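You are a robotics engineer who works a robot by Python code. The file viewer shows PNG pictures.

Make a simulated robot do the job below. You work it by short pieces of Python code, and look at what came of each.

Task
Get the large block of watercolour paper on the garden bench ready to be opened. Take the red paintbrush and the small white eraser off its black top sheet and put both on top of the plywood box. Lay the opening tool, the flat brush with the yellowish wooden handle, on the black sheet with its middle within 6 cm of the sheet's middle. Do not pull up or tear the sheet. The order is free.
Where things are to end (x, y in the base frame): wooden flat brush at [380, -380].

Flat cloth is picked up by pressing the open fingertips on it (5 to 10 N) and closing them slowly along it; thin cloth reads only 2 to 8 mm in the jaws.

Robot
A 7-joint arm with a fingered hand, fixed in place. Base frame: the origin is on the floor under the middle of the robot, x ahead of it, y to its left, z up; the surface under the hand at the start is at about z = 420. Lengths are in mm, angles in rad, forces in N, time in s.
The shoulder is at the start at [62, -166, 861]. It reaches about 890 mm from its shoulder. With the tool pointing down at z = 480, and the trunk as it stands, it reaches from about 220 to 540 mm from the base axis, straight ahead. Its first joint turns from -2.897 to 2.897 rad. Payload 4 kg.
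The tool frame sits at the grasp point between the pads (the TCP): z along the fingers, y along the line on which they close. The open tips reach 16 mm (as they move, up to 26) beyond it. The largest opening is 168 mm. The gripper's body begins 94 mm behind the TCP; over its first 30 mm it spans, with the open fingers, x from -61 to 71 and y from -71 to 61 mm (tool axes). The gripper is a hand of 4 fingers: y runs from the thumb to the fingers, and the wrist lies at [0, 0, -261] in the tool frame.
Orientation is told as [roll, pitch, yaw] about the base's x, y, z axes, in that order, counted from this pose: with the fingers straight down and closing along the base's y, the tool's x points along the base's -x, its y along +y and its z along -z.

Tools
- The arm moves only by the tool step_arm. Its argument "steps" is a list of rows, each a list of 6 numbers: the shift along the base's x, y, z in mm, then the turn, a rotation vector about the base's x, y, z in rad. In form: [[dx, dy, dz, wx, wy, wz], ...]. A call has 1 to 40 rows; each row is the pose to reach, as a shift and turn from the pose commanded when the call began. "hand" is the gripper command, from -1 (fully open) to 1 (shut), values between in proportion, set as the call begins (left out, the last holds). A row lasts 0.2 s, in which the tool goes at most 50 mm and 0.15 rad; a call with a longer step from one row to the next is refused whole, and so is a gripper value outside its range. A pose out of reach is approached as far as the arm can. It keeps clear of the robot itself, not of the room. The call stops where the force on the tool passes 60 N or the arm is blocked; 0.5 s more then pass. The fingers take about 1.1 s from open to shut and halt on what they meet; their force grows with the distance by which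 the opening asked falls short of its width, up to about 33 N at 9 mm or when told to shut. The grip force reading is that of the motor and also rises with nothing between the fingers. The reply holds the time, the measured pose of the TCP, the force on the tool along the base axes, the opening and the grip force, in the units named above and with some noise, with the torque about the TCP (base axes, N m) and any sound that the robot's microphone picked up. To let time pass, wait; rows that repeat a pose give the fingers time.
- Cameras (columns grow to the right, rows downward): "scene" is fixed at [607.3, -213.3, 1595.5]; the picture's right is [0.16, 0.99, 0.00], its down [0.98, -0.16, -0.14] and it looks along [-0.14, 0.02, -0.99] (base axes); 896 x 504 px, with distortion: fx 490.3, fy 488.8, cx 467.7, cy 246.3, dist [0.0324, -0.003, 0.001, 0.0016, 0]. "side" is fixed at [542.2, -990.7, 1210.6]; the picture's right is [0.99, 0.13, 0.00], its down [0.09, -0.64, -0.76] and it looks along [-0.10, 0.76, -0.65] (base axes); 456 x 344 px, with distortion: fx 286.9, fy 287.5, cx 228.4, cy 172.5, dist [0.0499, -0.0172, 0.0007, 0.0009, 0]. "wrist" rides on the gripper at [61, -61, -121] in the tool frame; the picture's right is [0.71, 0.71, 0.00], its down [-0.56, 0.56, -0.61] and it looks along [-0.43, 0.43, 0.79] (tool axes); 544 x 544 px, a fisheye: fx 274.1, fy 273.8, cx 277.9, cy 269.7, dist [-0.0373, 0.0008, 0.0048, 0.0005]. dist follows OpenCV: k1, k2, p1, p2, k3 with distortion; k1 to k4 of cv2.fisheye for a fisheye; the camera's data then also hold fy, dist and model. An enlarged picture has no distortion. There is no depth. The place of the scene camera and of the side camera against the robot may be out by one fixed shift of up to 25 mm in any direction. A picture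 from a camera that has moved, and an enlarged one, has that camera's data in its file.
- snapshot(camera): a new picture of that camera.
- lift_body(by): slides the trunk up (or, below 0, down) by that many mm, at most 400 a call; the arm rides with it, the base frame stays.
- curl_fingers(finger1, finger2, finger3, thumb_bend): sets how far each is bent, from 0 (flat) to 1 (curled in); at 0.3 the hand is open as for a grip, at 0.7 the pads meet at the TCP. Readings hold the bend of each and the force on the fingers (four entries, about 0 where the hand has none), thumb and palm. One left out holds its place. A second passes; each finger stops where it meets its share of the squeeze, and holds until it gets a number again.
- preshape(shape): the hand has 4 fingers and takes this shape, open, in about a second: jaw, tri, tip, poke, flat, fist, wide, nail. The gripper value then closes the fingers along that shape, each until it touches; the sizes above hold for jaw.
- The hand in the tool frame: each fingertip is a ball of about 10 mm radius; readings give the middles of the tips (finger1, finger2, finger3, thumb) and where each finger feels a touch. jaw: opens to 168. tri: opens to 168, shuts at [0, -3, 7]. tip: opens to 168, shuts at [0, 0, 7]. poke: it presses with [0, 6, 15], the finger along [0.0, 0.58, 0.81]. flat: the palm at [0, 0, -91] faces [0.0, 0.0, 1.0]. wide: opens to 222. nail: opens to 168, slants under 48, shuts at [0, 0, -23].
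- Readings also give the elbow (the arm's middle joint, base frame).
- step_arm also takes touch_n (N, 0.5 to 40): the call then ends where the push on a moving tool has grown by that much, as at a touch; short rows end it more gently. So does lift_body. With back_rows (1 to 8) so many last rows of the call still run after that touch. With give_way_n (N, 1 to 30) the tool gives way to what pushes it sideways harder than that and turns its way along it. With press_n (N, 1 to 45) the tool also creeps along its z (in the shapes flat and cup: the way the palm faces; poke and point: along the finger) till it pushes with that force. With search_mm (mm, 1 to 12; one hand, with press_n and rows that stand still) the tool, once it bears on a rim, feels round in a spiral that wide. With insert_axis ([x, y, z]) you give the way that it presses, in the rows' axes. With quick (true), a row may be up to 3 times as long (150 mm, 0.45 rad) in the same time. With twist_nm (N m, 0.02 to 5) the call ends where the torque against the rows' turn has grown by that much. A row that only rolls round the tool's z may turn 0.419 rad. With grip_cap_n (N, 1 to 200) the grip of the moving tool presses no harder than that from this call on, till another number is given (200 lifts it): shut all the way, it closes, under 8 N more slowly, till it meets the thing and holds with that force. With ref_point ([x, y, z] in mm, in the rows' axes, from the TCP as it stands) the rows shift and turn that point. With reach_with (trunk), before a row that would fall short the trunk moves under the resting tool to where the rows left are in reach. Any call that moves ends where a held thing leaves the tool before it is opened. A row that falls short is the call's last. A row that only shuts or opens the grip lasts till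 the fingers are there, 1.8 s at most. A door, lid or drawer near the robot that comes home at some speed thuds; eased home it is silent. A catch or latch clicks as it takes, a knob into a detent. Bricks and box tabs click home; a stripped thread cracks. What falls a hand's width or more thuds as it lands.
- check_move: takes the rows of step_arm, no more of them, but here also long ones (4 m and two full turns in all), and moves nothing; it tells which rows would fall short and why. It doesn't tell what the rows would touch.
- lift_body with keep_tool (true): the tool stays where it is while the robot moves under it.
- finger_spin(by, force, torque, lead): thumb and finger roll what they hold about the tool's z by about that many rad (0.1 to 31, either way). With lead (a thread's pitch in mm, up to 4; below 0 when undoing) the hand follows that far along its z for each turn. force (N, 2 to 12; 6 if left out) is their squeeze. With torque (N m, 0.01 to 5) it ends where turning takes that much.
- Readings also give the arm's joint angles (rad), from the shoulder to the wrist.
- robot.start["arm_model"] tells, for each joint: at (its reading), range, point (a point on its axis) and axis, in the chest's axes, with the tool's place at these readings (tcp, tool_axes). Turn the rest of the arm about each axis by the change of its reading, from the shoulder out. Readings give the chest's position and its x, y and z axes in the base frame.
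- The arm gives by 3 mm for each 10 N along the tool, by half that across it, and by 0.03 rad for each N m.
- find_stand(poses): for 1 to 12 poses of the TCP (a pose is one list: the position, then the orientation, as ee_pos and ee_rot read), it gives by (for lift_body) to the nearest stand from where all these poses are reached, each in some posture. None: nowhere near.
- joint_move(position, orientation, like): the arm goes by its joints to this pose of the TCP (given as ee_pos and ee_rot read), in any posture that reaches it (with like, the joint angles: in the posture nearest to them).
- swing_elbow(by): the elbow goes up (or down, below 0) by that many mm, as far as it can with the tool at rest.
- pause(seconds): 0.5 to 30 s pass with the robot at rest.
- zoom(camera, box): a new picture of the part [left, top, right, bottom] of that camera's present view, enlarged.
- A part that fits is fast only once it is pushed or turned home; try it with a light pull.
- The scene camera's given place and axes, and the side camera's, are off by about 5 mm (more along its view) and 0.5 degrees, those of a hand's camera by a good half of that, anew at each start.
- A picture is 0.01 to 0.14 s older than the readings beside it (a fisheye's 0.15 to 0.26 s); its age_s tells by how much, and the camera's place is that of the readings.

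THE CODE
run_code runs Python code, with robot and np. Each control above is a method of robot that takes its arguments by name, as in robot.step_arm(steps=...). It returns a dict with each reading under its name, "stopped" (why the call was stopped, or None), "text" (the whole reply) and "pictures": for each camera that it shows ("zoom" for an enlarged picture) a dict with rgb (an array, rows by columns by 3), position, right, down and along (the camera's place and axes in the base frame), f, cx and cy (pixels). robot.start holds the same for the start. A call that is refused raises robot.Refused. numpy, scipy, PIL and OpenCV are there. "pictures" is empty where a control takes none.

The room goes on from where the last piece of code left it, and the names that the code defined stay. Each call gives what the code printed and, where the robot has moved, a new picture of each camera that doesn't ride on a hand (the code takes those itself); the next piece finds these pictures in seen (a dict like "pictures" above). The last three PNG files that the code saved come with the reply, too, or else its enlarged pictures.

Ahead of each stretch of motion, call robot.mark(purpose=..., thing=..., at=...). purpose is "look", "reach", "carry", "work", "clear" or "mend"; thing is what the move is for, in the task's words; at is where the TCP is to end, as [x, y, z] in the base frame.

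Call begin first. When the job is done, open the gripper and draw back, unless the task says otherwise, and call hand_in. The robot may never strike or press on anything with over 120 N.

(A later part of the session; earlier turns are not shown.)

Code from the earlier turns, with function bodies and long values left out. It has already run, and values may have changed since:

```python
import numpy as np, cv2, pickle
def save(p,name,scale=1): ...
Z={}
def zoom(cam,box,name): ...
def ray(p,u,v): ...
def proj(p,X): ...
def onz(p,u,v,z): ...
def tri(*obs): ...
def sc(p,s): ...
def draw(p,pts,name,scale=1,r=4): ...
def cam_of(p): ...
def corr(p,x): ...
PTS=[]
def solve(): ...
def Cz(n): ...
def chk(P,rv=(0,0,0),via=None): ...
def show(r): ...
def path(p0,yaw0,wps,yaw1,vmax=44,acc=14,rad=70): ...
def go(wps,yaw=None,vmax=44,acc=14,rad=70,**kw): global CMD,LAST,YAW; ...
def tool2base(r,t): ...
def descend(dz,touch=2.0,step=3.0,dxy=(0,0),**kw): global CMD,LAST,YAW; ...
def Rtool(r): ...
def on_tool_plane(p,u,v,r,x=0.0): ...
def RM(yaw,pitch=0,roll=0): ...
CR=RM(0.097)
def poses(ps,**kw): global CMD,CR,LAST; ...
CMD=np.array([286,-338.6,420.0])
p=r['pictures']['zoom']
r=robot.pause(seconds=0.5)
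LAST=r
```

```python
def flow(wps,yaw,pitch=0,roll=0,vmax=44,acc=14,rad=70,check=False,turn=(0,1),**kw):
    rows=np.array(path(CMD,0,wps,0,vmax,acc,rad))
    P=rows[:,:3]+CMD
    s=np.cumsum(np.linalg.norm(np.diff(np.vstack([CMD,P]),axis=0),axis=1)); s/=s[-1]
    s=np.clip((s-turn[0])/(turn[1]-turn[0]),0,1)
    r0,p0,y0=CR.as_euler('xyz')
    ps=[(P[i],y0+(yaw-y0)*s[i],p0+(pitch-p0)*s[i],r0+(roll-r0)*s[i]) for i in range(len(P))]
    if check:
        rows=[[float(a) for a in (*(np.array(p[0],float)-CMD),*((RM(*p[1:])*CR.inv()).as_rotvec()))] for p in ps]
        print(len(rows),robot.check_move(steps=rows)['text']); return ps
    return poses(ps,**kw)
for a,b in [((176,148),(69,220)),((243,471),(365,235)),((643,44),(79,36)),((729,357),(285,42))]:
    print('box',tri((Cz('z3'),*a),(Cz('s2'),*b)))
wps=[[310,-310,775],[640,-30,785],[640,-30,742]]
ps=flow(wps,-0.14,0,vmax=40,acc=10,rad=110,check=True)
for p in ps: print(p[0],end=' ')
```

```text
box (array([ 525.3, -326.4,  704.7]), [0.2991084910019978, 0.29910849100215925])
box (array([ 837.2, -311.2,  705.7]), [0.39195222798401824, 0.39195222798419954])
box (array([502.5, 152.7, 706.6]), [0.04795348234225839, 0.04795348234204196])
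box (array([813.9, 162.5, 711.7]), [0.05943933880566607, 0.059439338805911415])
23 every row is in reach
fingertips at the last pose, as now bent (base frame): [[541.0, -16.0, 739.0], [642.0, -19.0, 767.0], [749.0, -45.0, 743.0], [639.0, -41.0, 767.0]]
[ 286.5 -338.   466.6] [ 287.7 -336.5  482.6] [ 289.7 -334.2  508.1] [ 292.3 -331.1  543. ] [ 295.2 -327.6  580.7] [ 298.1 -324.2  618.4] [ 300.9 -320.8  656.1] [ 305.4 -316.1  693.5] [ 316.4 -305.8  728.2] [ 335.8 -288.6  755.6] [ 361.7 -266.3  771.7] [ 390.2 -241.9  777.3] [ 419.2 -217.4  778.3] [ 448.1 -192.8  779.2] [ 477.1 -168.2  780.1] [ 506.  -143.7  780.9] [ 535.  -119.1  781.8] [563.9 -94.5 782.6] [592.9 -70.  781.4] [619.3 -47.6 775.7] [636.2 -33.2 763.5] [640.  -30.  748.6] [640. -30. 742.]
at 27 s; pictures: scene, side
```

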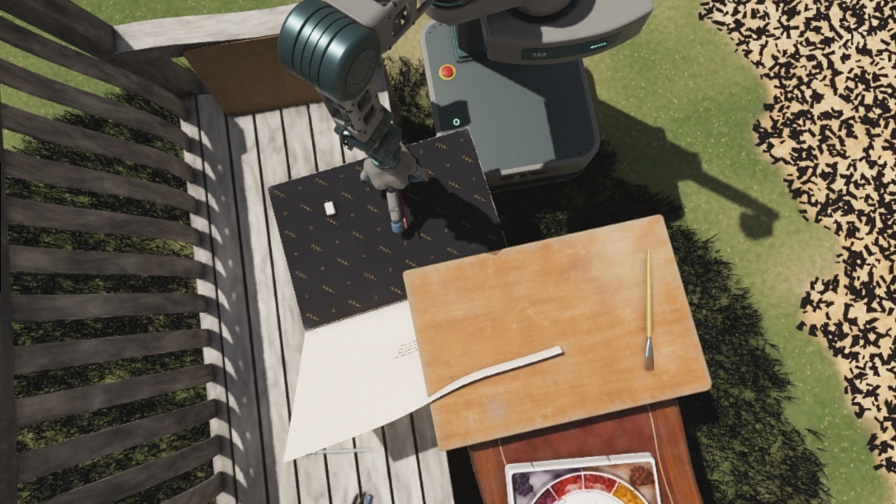

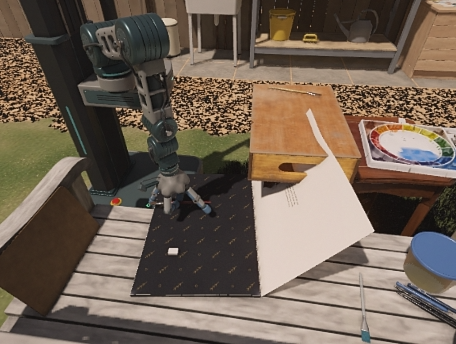

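```python
r=flow(wps,-0.14,0,vmax=40,acc=10,rad=110)
r=robot.snapshot(camera='wrist'); Z['W6']=r['pictures']['wrist']; save(Z['W6'],'w.png',1.5)
zoom('side',[240,50,350,133],'s14'); save(Z['s14'],'s14.png',2.2)
```

```text
stopped None
  time_s 32.0
  ee_pos [642.0, -28.8, 743.0]
  ee_rot [-0.003, 0.002, -0.142]
  ft_force [-0.4, 0.4, -1.1]
  moment [0.01, 0.0, -0.01]
  finger_gap 3.6
  grasp_force 6.3
  bend [0.24, 0.77, 0.17, 0.57]
  finger forces [0.4, 4.0, 0.0, 0.1, 5.0, 0.0]
  fingertips [[101.3, 0.1, 4.1], [-0.1, 11.0, -24.2], [-108.7, -0.1, -0.9], [0.0, -10.5, -23.5]]
  joint angles [0.574, -0.71, 0.648, 1.494, 0.0, 1.002, -1.293]
  elbow [384.0, -63.9, 1128.9]
  chest position [-0.9, -1.1, 941.0]
  ['touch: [[92.8, -8.8, -11.4], [-4.0, 4.8, -16.7], -, [3.2, -5.3, -17.2]]', "joints allow a turn about the tool's z of: [4.538, -1.745]"]
s14 {'position': array([ 542.2, -990.7, 1210.6]), 'right': array([1. , 0.1, 0. ]), 'down': array([ 0.1, -0.6, -0.8]), 'along': array([-0.1,  0.8, -0.6]), 'f': 1201.2, 'cx': -47.9, 'cy': 509.0, 'age_s': 0.075, 'rgb': (347, 456, 3)}
at 32 s; pictures: scene, side, w.png, s14.png
```

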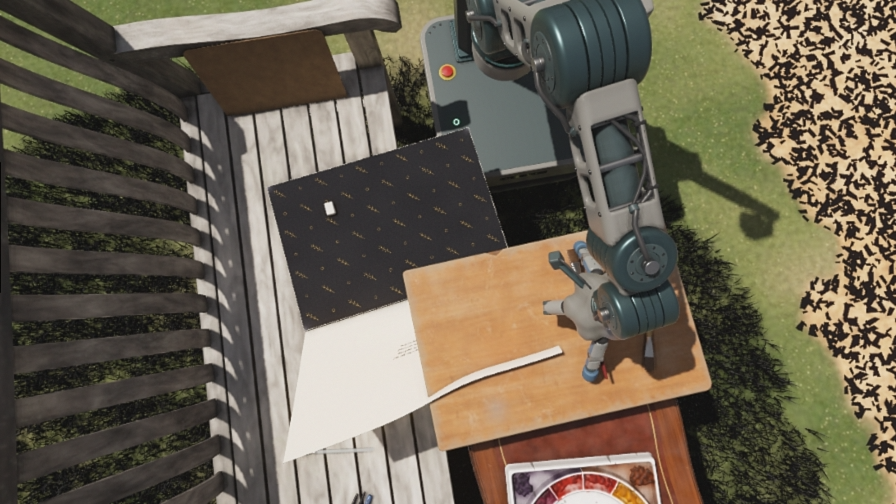

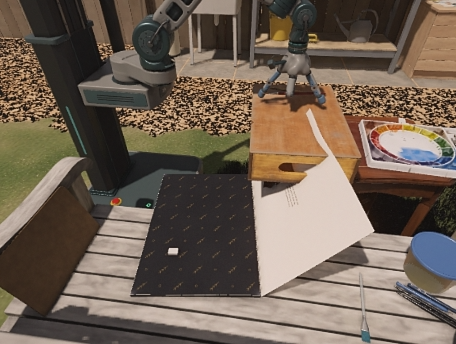

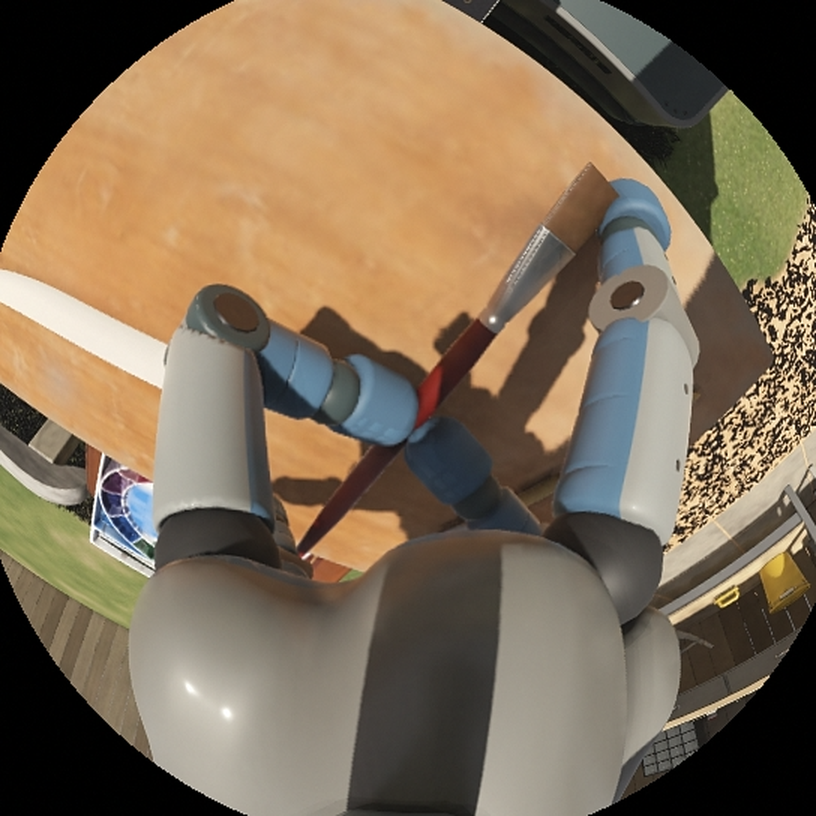

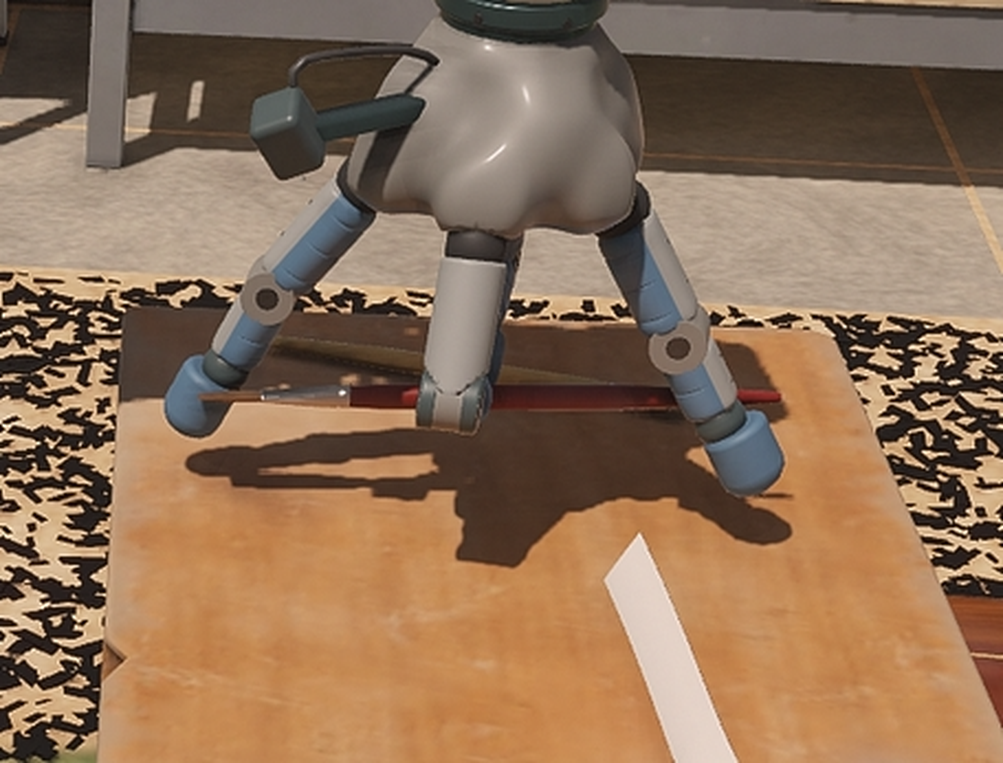

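```python
r=descend(15,touch=2.0,step=2.5,grip_cap_n=2.5)
```

```text
stopped None
  time_s 33.7
  ee_pos [641.6, -29.1, 728.4]
  ee_rot [-0.001, 0.002, -0.14]
  ft_force [0.3, 0.2, -0.1]
  moment [0.0, 0.04, 0.0]
  finger_gap 2.4
  grasp_force 2.0
  bend [0.14, 0.77, 0.12, 0.57]
  finger forces [0.0, 2.0, 0.1, 0.0, 1.9, 0.1]
  fingertips [[113.0, 0.6, -4.2], [0.0, 11.0, -23.2], [-115.9, 0.1, -4.9], [0.1, -10.6, -22.3]]
  joint angles [0.578, -0.712, 0.674, 1.51, 0.0, 0.958, -1.293]
  elbow [388.1, -64.1, 1123.3]
  chest position [-1.0, -1.2, 941.0]
  ['touch: [-, [-4.2, 5.0, -15.6], -, [2.8, -5.6, -17.3]]', "joints allow a turn about the tool's z of: [4.538, -1.745]"]
at 34 s; pictures: scene, side
```

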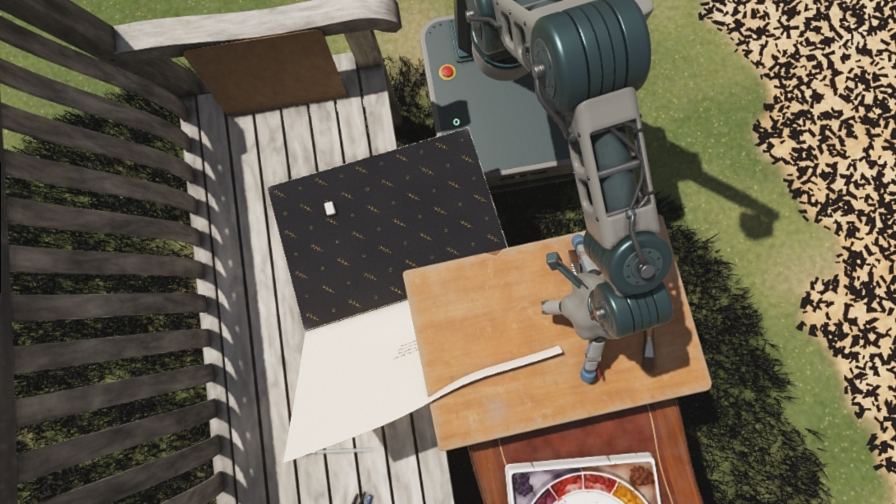

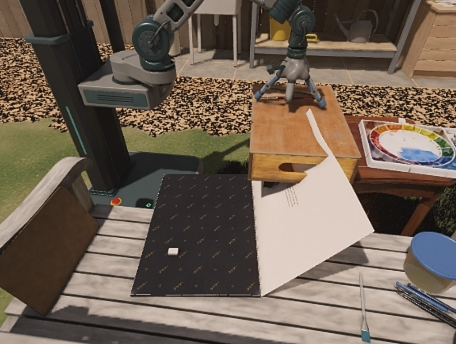

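```python
r=descend(30,touch=2.5,step=2.5,grip_cap_n=1.5)
r=robot.snapshot(camera='wrist'); Z['W7']=r['pictures']['wrist']; save(Z['W7'],'w.png',1.5)
zoom('side',[240,55,350,138],'s15'); save(Z['s15'],'s15.png',2.2)
```

```text
stopped stopped in row 8: the force on the tool changed by as much as was asked; the commanded pose now lies on the row's line, as far along as the tool got
  time_s 35.8
  ee_pos [640.7, -27.9, 714.0]
  ee_rot [-0.001, 0.003, -0.14]
  ft_force [-0.1, 0.0, 0.2]
  moment [0.01, 0.09, -0.02]
  finger_gap 2.3
  grasp_force 1.6
  bend [0.1, 0.77, 0.08, 0.57]
  finger forces [0.9, 1.6, 0.1, 0.0, 1.5, 0.0]
  fingertips [[118.1, -0.2, -6.7], [0.0, 11.0, -23.2], [-119.5, -0.4, -8.8], [0.1, -10.6, -22.3]]
  joint angles [0.576, -0.71, 0.7, 1.517, -0.002, 0.929, -1.293]
  elbow [397.0, -66.0, 1116.0]
  chest position [-1.0, -1.2, 941.0]
  ['touch: [[117.9, -0.3, 1.0], [-2.4, 3.9, -16.1], -, [2.3, -3.9, -16.9]]', "joints allow a turn about the tool's z of: [4.538, -1.745]", "stopped in row 8: the force on the tool changed by as much as was asked; the commanded pose now lies on the row's line, as far along as the tool got"]
s15 {'position': array([ 542.2, -990.7, 1210.6]), 'right': array([1. , 0.1, 0. ]), 'down': array([ 0.1, -0.6, -0.8]), 'along': array([-0.1,  0.8, -0.6]), 'f': 1201.2, 'cx': -48.3, 'cy': 488.4, 'age_s': 0.04, 'rgb': (347, 456, 3)}
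at 36 s; pictures: scene, side, w.png, s15.png
```

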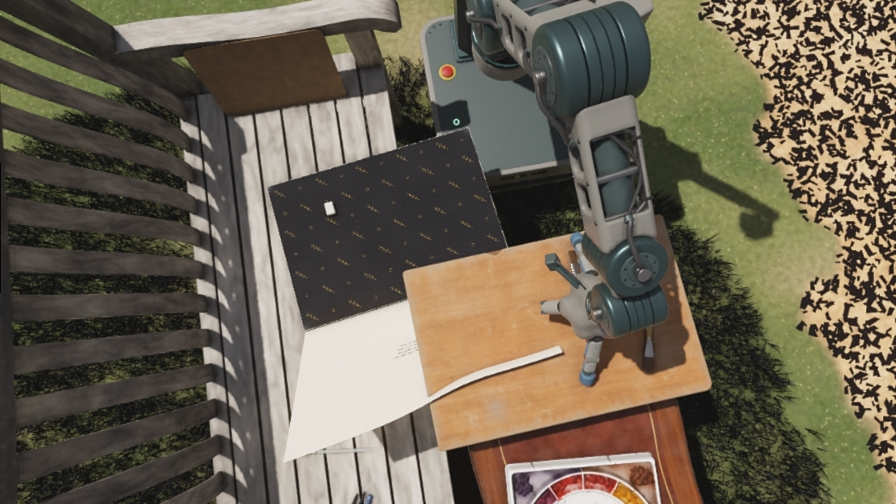

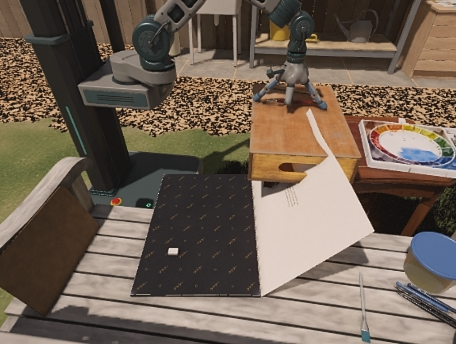

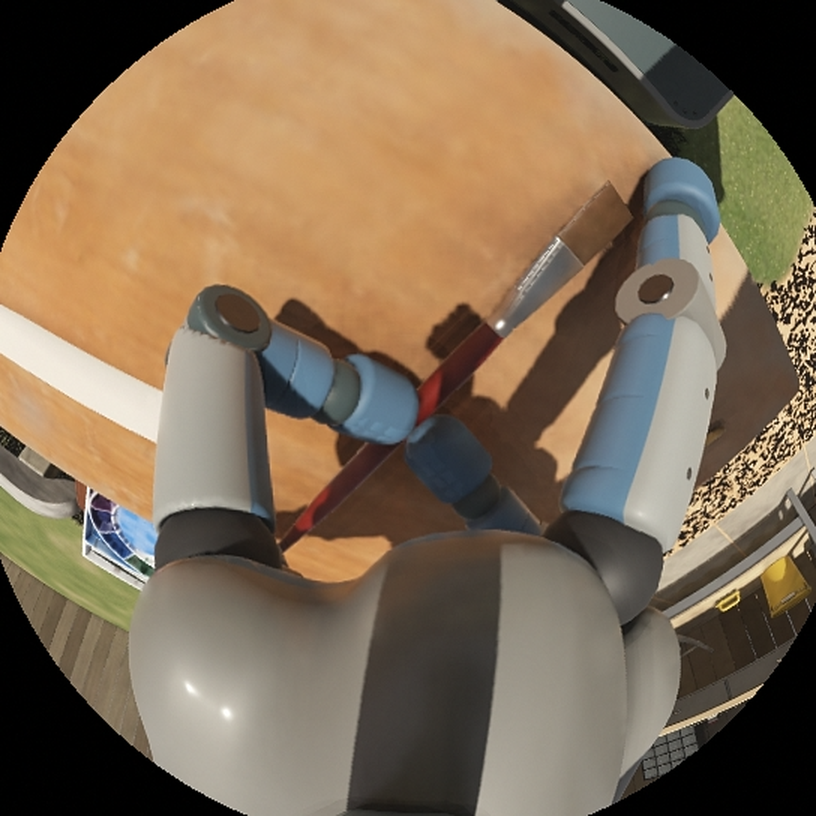

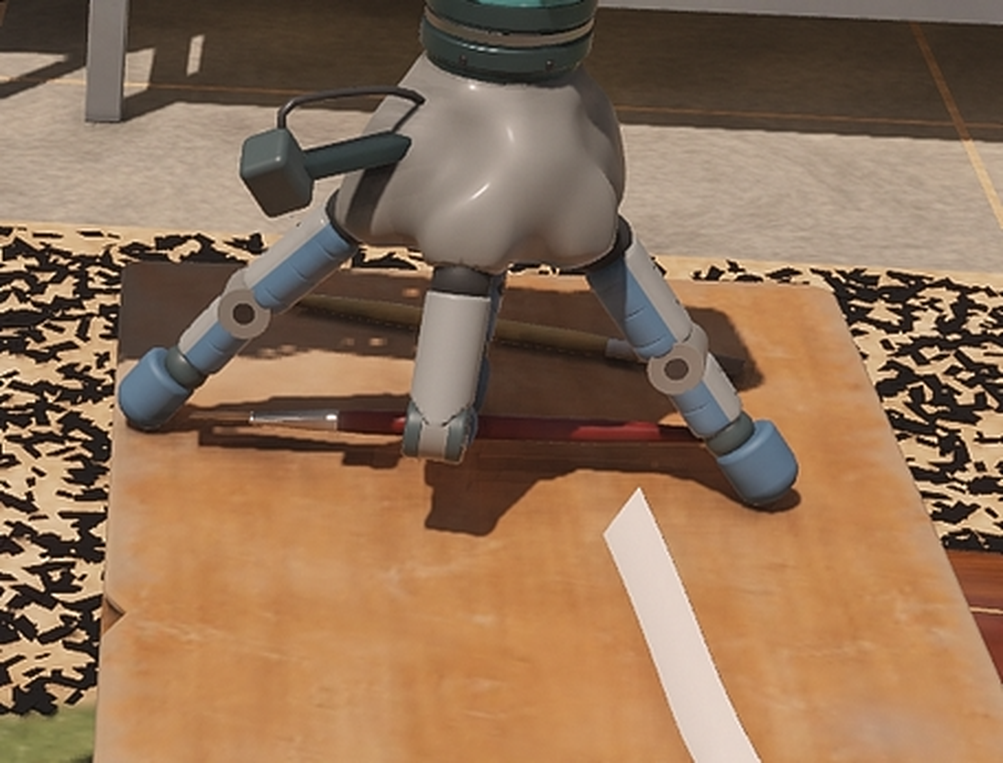

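```python
robot.mark(purpose='clear',thing='red paintbrush',at=[640,-30,711])
r=poses([([640,-30,z],-0.14,0) for z in (712.5,711.5,711,711)],hand=0.76)
r=robot.snapshot(camera='wrist'); Z['W8']=r['pictures']['wrist']; save(Z['W8'],'w.png',1.5)
zoom('side',[240,55,350,138],'s16'); save(Z['s16'],'s16.png',2.2)
```

```text
stopped None
  time_s 37.0
  ee_pos [642.2, -28.9, 711.5]
  ee_rot [-0.001, 0.0, -0.14]
  ft_force [-0.3, 0.2, 0.2]
  moment [0.01, -0.01, 0.0]
  finger_gap 20.0
  grasp_force 0.1
  bend [0.03, 0.73, 0.04, 0.5]
  finger forces [0.0, 0.0, 0.0, 0.0, 0.0, 0.1]
  fingertips [[125.1, -0.9, -13.4], [-0.4, 20.2, -22.7], [-124.1, -0.1, -12.8], [-0.3, -19.1, -22.7]]
  joint angles [0.578, -0.714, 0.705, 1.524, 0.0, 0.915, -1.293]
  elbow [393.1, -63.5, 1116.7]
  chest position [-0.9, -1.2, 940.9]
  ["joints allow a turn about the tool's z of: [4.538, -1.745]"]
s16 {'position': array([ 542.2, -990.7, 1210.6]), 'right': array([1. , 0.1, 0. ]), 'down': array([ 0.1, -0.6, -0.8]), 'along': array([-0.1,  0.8, -0.6]), 'f': 1201.2, 'cx': -48.3, 'cy': 488.4, 'age_s': 0.094, 'rgb': (347, 456, 3)}
at 37 s; pictures: scene, side, w.png, s16.png
```

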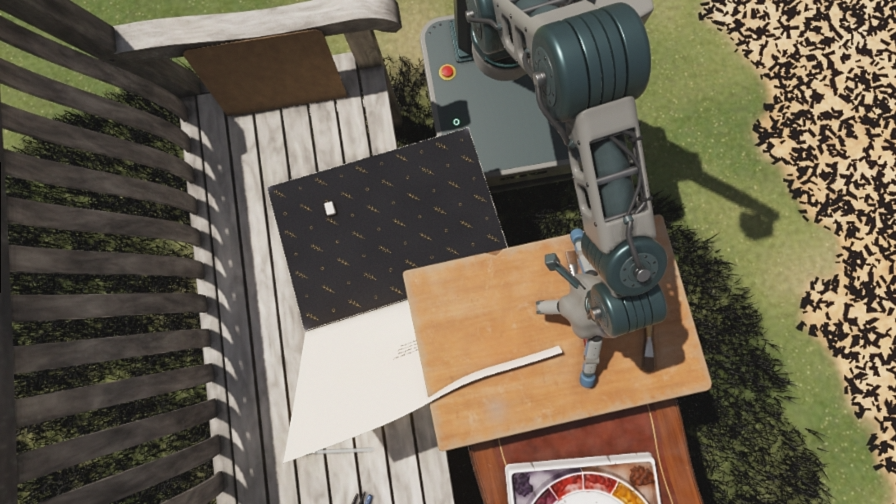

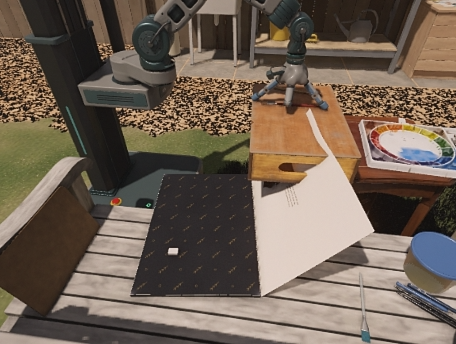

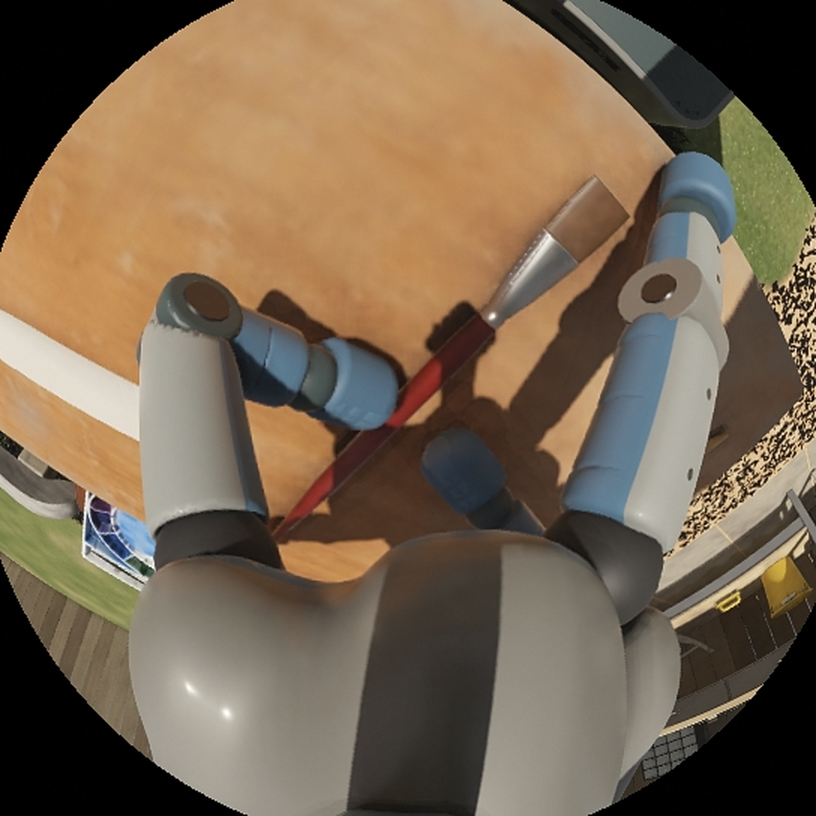

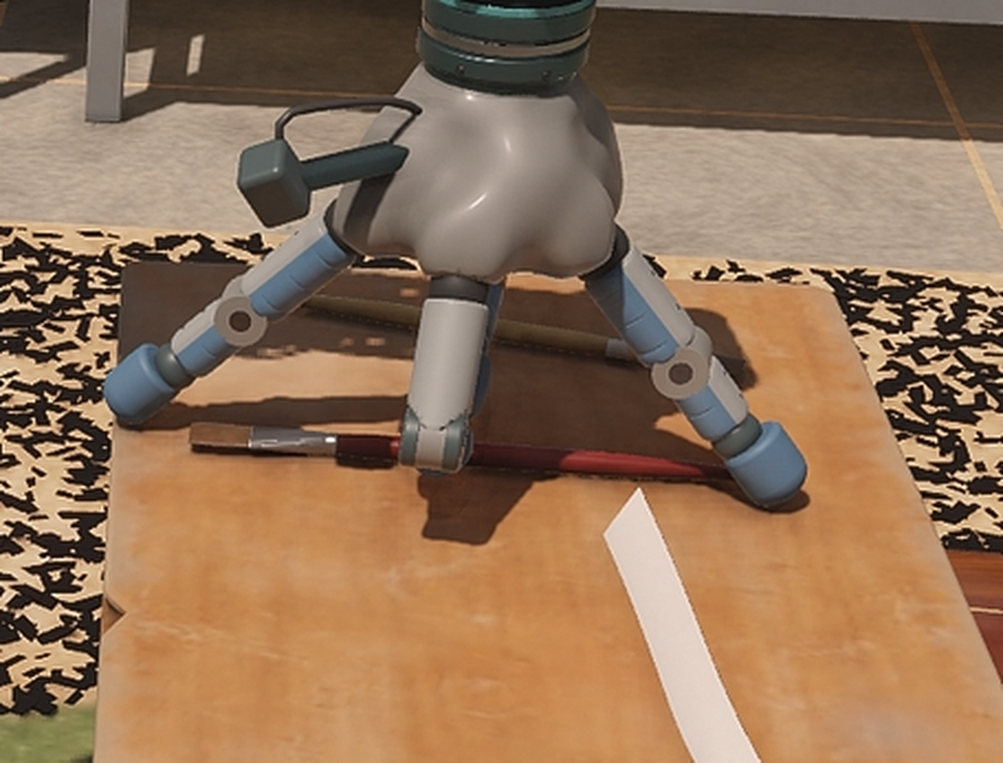

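```python
zoom('scene',[520,215,720,400],'z8')
r=robot.zoom(camera='wrist',box=[380,160,544,330]); p=r['pictures']['zoom']; Z['w9']=p; save(p,'w9.png',1.5)
r=robot.zoom(camera='wrist',box=[280,80,460,260]); p=r['pictures']['zoom']; Z['w10']=p; save(p,'w10.png',1.5)
```

```text
z8 {'position': array([ 607.3, -213.3, 1595.5]), 'right': array([0.2, 1. , 0. ]), 'down': array([ 1. , -0.2, -0.1]), 'along': array([-0.1,  0. , -1. ]), 'f': 1341.6, 'cx': 35.3, 'cy': 85.7, 'age_s': 0.076, 'rgb': (506, 896, 3)}
at 37 s; pictures: z8.png, w9.png, w10.png
```

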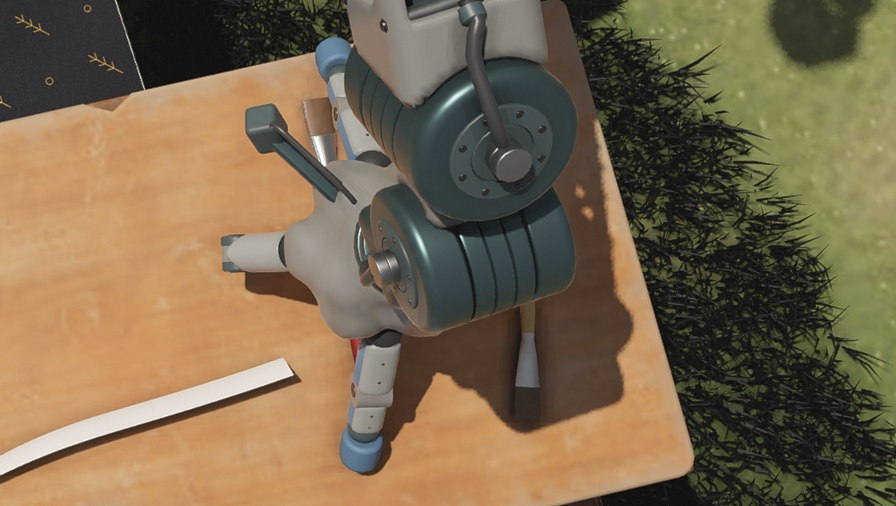

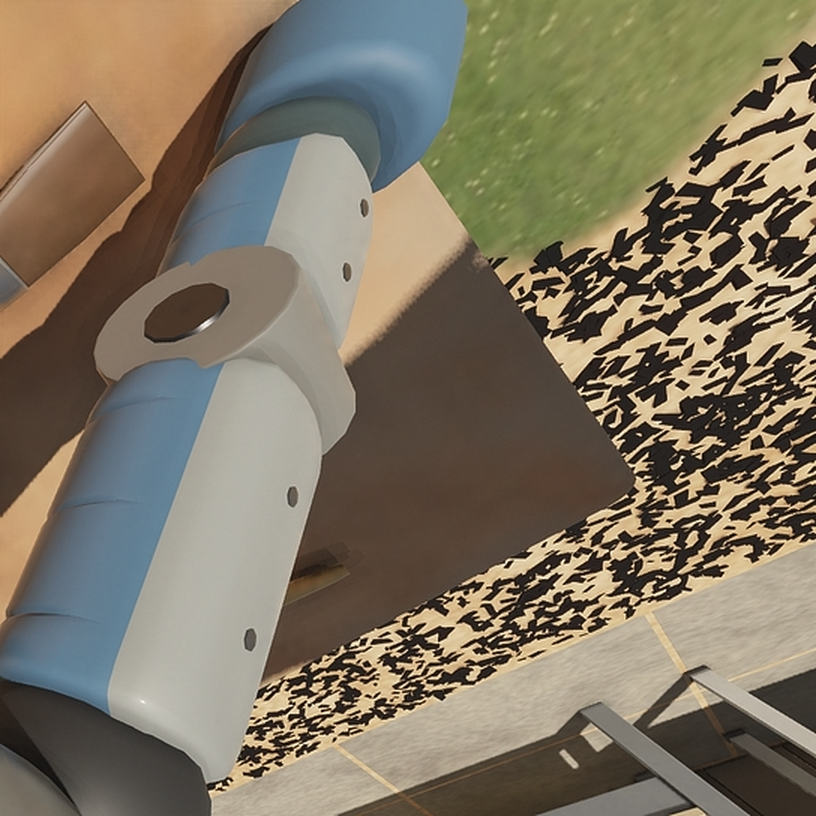

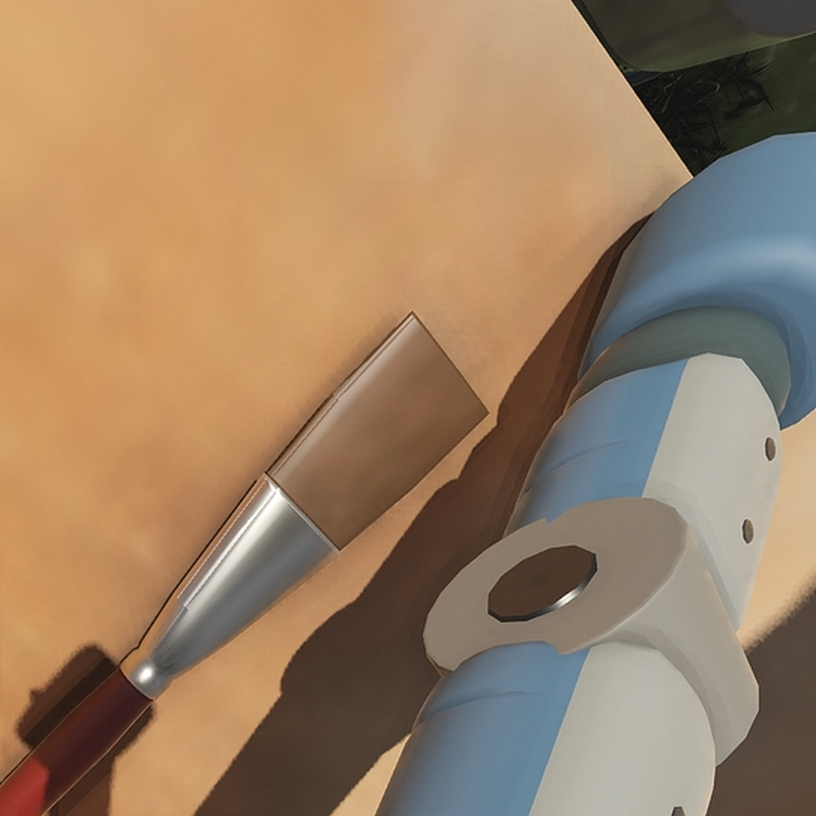

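```python
n0=len(PTS)
PTS.append(([('z8',(303,100)),('s16',sc((190,443),2.2)),('w10',sc((412,312),1.5))],0))  # bristle corner
PTS.append(([('s16',sc((335,444),2.2)),('w10',sc((137,681),1.5))],0))  # ferrule neck
PTS.append(([('z3',(643,44)),('s16',sc((122,262),2.2)),('w9',sc((640,490),1.5))],0))  # box corner
PTS[14][0].append(('w9',sc((348,570),1.5)))
EXTRA=[lambda x,P:[(x[22]-432.8)/0.7], lambda x,P:[(P[n0+2][2]-713)/1.5,(P[n0+1][2]-718.3)/1.0,(P[15][2]-717.4)/1.5]]
s,sd=solve(); XC=s.x
print('cost',s.cost,len(s.fun),np.abs(s.fun).max()); 
with np.printoptions(precision=4):
    print(XC[:25])
PP=XC[25:].reshape(-1,3); print(np.c_[PP,sd[25:].reshape(-1,3)][9:])
print('corners',[onz(Cz('z3'),*a,713) for a in [(174,147),(242,472),(643,43),(731,358)]])
print('far edge',[onz(Cz('z3'),*a,713) for a in [(400,436),(600,387),(700,363)]])
print('left edge',[onz(Cz('z2'),*a,713) for a in [(502,0),(560,212),(636,480)]])
print('near edge',[onz(Cz('z2'),*a,713) for a in [(0,57),(250,0)]], [onz(Cz('w9'),*sc(a,1.5),713) for a in [(420,160),(620,450)]])
print('yb',[onz(Cz('z2'),*a,717.4) for a in [(446,60),(446,150),(446,337),(446,400),(446,441)]])
zoom('scene',[625,325,675,378],'z9')
```

```text
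cost 39.37260925822071 216 2.038298626320394
[ 13.0744 -13.5198  -7.47     1.9693  -1.3245  -0.2485   0.0002  -0.0048
  -0.0122  -0.9022   0.2209  -0.3614   0.0017  -0.0005   0.0013   2.3396
   0.1221  -3.9869   0.0032   0.0035   0.0055   3.9975 432.4724   0.0013
   0.0018]
[[ 235.5 -650.   431.7    0.9    0.9    1.3]
 [ 171.6 -145.7  432.5    1.3    1.3    1.4]
 [ 591.3 -604.2  432.2    1.1    1.1    1.4]
 [ 403.7 -325.2  436.9    0.7    0.8    0.9]
 [ 241.4 -340.3  437.     0.7    0.8    1.2]
 [ 563.   111.1  717.5    0.8    1.5    1.1]
 [ 713.6   76.   718.2    1.1    1.4    1.2]
 [ 768.3   63.5  717.7    1.2    1.5    2.1]
 [  79.3 -163.7  253.9    1.4    1.4    2.4]
 [ 542.5  -35.3  717.7    0.7    0.8    1.3]
 [ 600.2  -28.8  718.2    0.7    0.8    0.8]
 [ 505.3  152.1  711.2    0.9    1.7    0.9]]
corners [array([ 524.8, -328.5,  713. ]), array([ 838.3, -313.8,  713. ]), array([504. , 151.5, 713. ]), array([818. , 163.9, 713. ])]
far edge [array([ 832.6, -161.4,  713. ]), array([822.1,  34.6, 713. ]), array([817.3, 133.6, 713. ])]
left edge [array([534.7, 152.1, 713. ]), array([658. , 156.3, 713. ]), array([807.6, 162.8, 713. ])]
near edge [array([ 516.7, -136.5,  713. ]), array([509.5,  10.3, 713. ])] [array([511.1,  21.7, 713. ]), array([506.1, 129.2, 713. ])]
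yb [array([563.2, 111.1, 717.4]), array([612.9,  99.6, 717.4]), array([713.7,  76.2, 717.4]), array([746.9,  68.5, 717.4]), array([768.3,  63.6, 717.4])]
z9 {'position': array([ 607.3, -213.3, 1595.5]), 'right': array([0.2, 1. , 0. ]), 'down': array([ 1. , -0.2, -0.1]), 'along': array([-0.1,  0. , -1. ]), 'f': 4688.3, 'cx': -1280.3, 'cy': -747.9, 'age_s': 0.076, 'rgb': (506, 896, 3)}
at 37 s; pictures: z9.png
```

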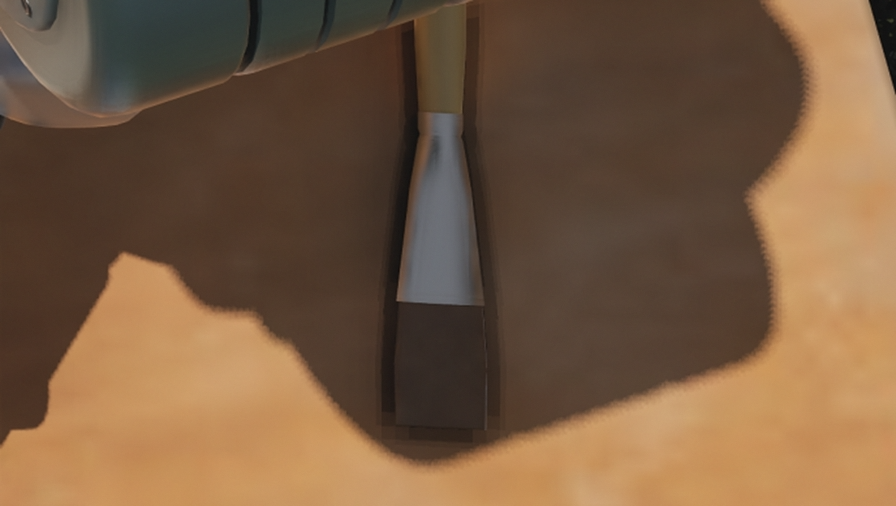

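```python
robot.mark(purpose='reach',thing='wooden flat brush',at=[646,91,701])
wps=[[640,-30,745],[646,91,748],[646,91,722]]
ps=flow(wps,-0.70,-0.08,vmax=24,acc=9,rad=30,check=True,turn=(0.12,0.88))
for p in ps: print(p[0],round(p[1],2),end='; ')
print(robot.check_move(steps=[[6,121,30,0,0,-0.56],[6,121,-12,-0.05,-0.06,-0.56]])['text'])
```

```text
9 every row is in reach
fingertips at the last pose, as now bent (base frame): [[551.0, 172.0, 725.0], [658.0, 107.0, 744.0], [741.0, 12.0, 744.0], [633.0, 78.0, 744.0]]
[640.  -30.  717.2] -0.14; [640.1 -27.2 731.9] -0.15; [641.1  -8.5 744.9] -0.26; [642.2  15.1 746.1] -0.36; [643.4  38.8 746.7] -0.47; [644.6  62.4 747.3] -0.58; [645.7  84.9 741.5] -0.69; [646.   91.  728.2] -0.7; [646.  91. 722.] -0.7; every row is in reach
fingertips at the last pose, as now bent (base frame): [[551.0, 172.0, 702.0], [659.0, 108.0, 721.0], [741.0, 12.0, 721.0], [634.0, 78.0, 722.0]]
at 37 s; pictures: scene, side
```

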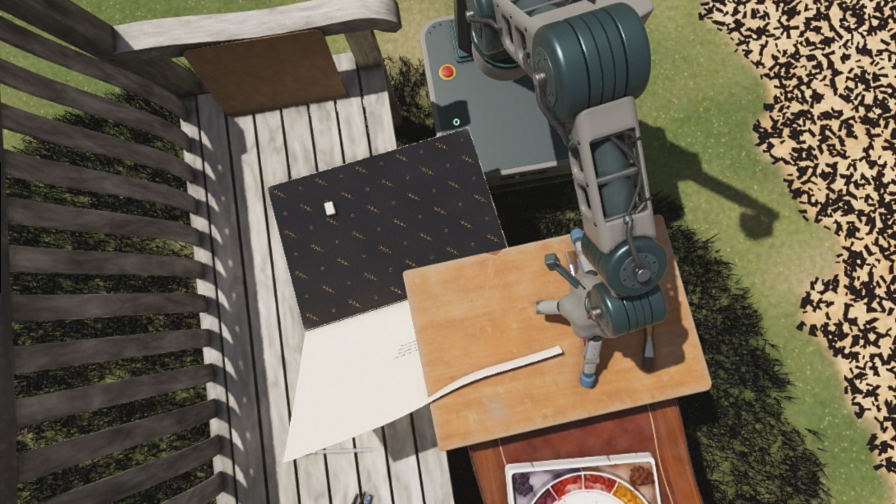

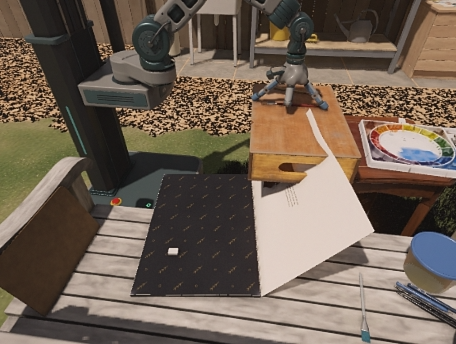

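```python
r=flow(wps,-0.70,-0.08,vmax=24,acc=9,rad=30,turn=(0.12,0.88),hand=0.68)
r=robot.snapshot(camera='wrist'); Z['W9']=r['pictures']['wrist']; save(Z['W9'],'w.png',1.5)
r=robot.zoom(camera='wrist',box=[170,130,400,360]); p=r['pictures']['zoom']; Z['w11']=p; save(p,'w11.png',1.5)
zoom('scene',[520,215,740,400],'z10')
```

```text
stopped None
  time_s 39.3
  ee_pos [648.0, 92.4, 721.6]
  ee_rot [0.0, -0.079, -0.699]
  ft_force [0.5, -0.4, 0.5]
  moment [-0.01, 0.02, -0.01]
  finger_gap 26.2
  grasp_force 0.0
  bend [0.04, 0.71, 0.04, 0.47]
  finger forces [0.0, 0.0, 0.1, 0.0, 0.0, 0.0]
  fingertips [[124.6, -0.6, -12.8], [0.2, 23.0, -22.9], [-124.1, -0.1, -12.8], [0.4, -22.6, -23.5]]
  joint angles [0.335, -0.721, 0.682, 1.524, 0.113, 0.895, -0.576]
  elbow [397.1, 15.5, 1123.3]
  chest position [-1.0, -1.1, 941.0]
  ["joints allow a turn about the tool's z of: [3.665, -2.443]"]
z10 {'position': array([ 607.3, -213.3, 1595.5]), 'right': array([0.2, 1. , 0. ]), 'down': array([ 1. , -0.2, -0.1]), 'along': array([-0.1,  0. , -1. ]), 'f': 1341.6, 'cx': 8.7, 'cy': 85.7, 'age_s': 0.051, 'rgb': (506, 896, 3)}
at 39 s; pictures: scene, side, w.png, w11.png, z10.png
```

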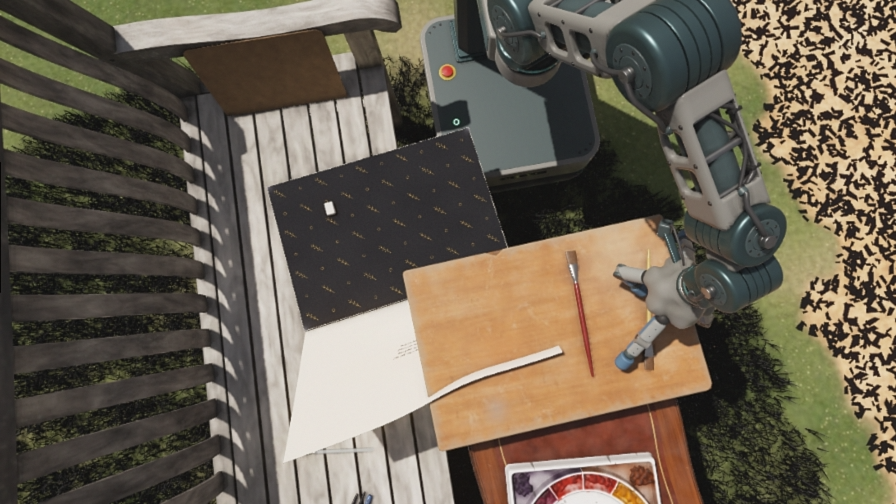

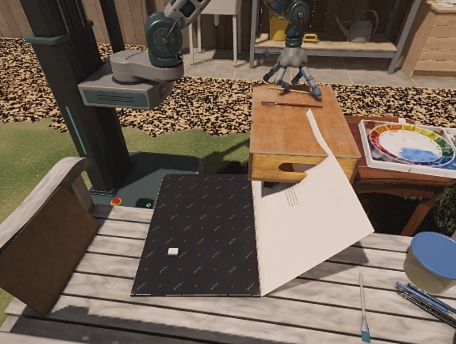

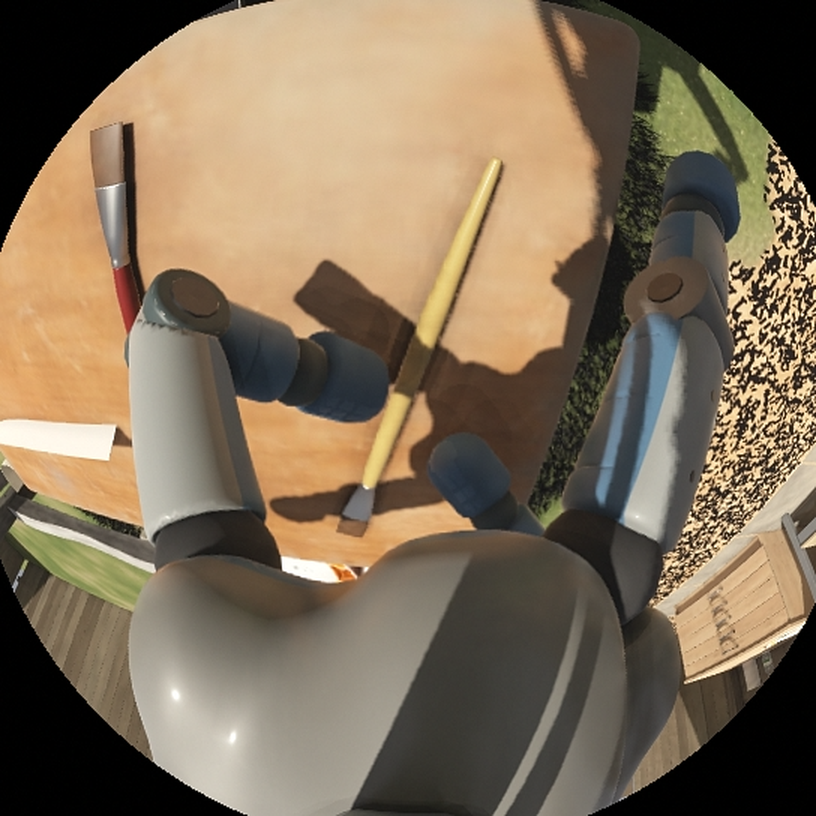

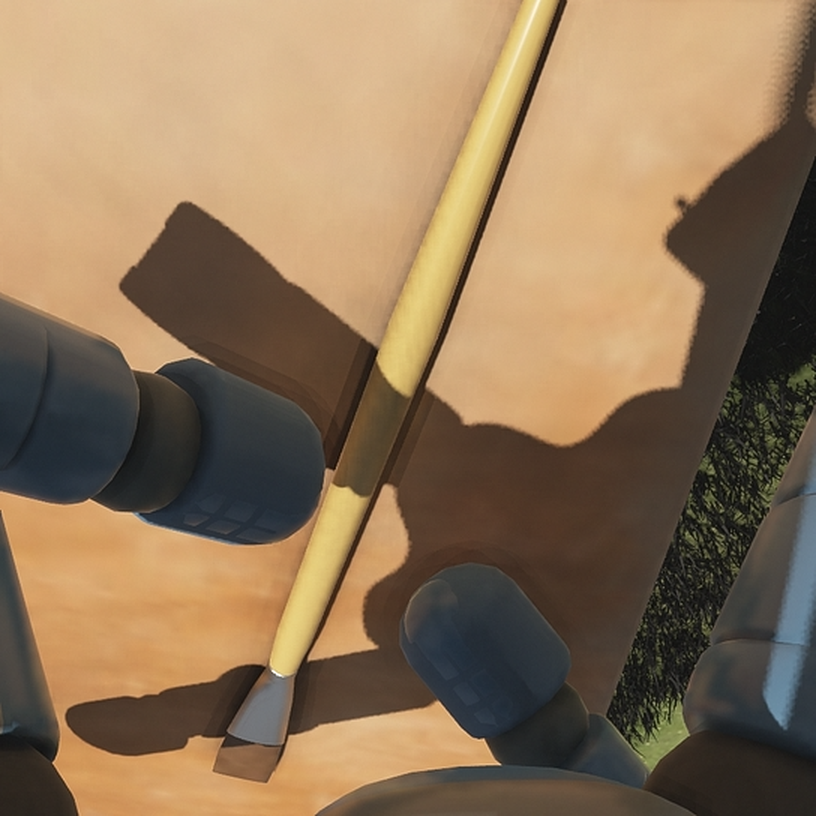

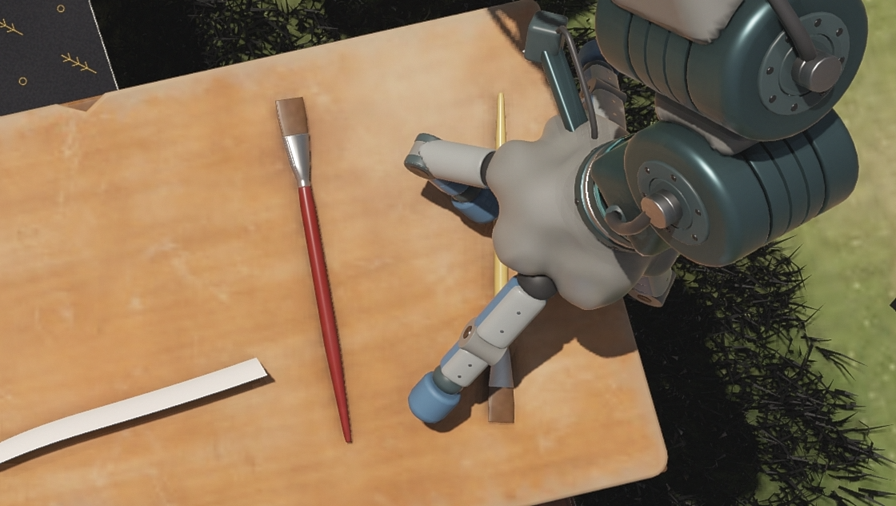

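```python
ys=[onz(Cz('W9'),*sc((496,160),1.5),717.6)]+[onz(Cz('w11'),*sc(u,1.5),717.6) for u in [(541,0),(448,240),(397,380),(350,490),(283,672)]]
print(ys)
ys=np.array(ys); k=np.polyfit(ys[:,0],ys[:,1],1); print(np.polyval(k,647),k[0])
print('edge',[onz(Cz('W9'),*sc(u,1.5),713) for u in [(638,60),(625,170),(590,320),(535,490)]])
print('pinch now',tool2base(LAST,[0,0,-17]),'f1',tool2base(LAST,[124.5,0,-13]))
print('dia',np.linalg.norm(onz(Cz('w11'),*sc((377,360),1.5),717.6)-onz(Cz('w11'),*sc((420,378),1.5),717.6)))
```

```text
[array([565. , 109.6, 717.6]), array([571.5, 108.5, 717.6]), array([604.3, 101. , 717.6]), array([630.5,  95.6, 717.6]), array([656.7,  88.8, 717.6]), array([717. ,  75.8, 717.6])]
91.41824213742856 -0.22388277975548135
edge [array([519. , 149.7, 713. ]), array([558.5, 152. , 713. ]), array([615.7, 154.3, 713. ]), array([714.9, 160.4, 713. ])]
pinch now [647.   93.3 738.5] f1 [552.2 172.9 724.7]
dia 8.312073786478841
at 39 s; pictures: none, as the robot has not moved
```

```python
r=poses([([645.7,89.8,z],-0.70,-0.08) for z in (717,711,707)])
r=descend(12,touch=2.5,step=1.5)
r=robot.zoom(camera='wrist',box=[180,190,380,390]); p=r['pictures']['zoom']; Z['w12']=p; save(p,'w12.png',1.5)
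```

```text
stopped None
  time_s 40.3
  ee_pos [646.8, 90.3, 706.8]
  ee_rot [0.001, -0.079, -0.697]
  ft_force [0.1, 0.3, 0.3]
  moment [0.0, 0.01, 0.0]
  finger_gap 26.2
  grasp_force 0.0
  bend [0.04, 0.71, 0.04, 0.47]
  finger forces [0.1, 0.1, 0.0, 0.1, 0.0, 0.0]
  fingertips [[124.6, -0.6, -12.8], [0.2, 23.0, -22.9], [-124.1, -0.1, -12.8], [0.4, -22.6, -23.5]]
  joint angles [0.34, -0.723, 0.709, 1.538, 0.106, 0.855, -0.572]
  elbow [399.5, 17.3, 1117.8]
  chest position [-0.9, -1.1, 941.0]
  ["joints allow a turn about the tool's z of: [3.665, -2.443]"]
  stopped stopped in row 7: the force on the tool changed by as much as was asked; the commanded pose now lies on the row's line, as far along as the tool got
  time_s 42.1
  ee_pos [645.3, 90.4, 700.5]
  ee_rot [0.001, -0.079, -0.697]
  ft_force [-1.2, -0.4, 1.2]
  moment [0.0, 0.02, 0.0]
  finger_gap 26.7
  grasp_force 0.0
  bend [0.04, 0.71, 0.04, 0.47]
  finger forces [0.1, 0.4, 0.0, 0.0, 1.1, 0.0]
  fingertips [[124.6, -0.6, -12.8], [-0.9, 22.8, -23.7], [-124.1, -0.1, -12.8], [0.4, -22.6, -23.5]]
  joint angles [0.34, -0.723, 0.719, 1.543, 0.105, 0.84, -0.569]
  elbow [403.8, 19.5, 1116.8]
  chest position [-1.1, -1.2, 941.0]
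  ['touch: [-, [5.7, 18.2, -13.0], -, [6.2, -17.8, -13.4]]', "joints allow a turn about the tool's z of: [3.665, -2.443]", "stopped in row 7: the force on the tool changed by as much as was asked; the commanded pose now lies on the row's line, as far along as the tool got"]
at 42 s; pictures: scene, side, w12.png
```

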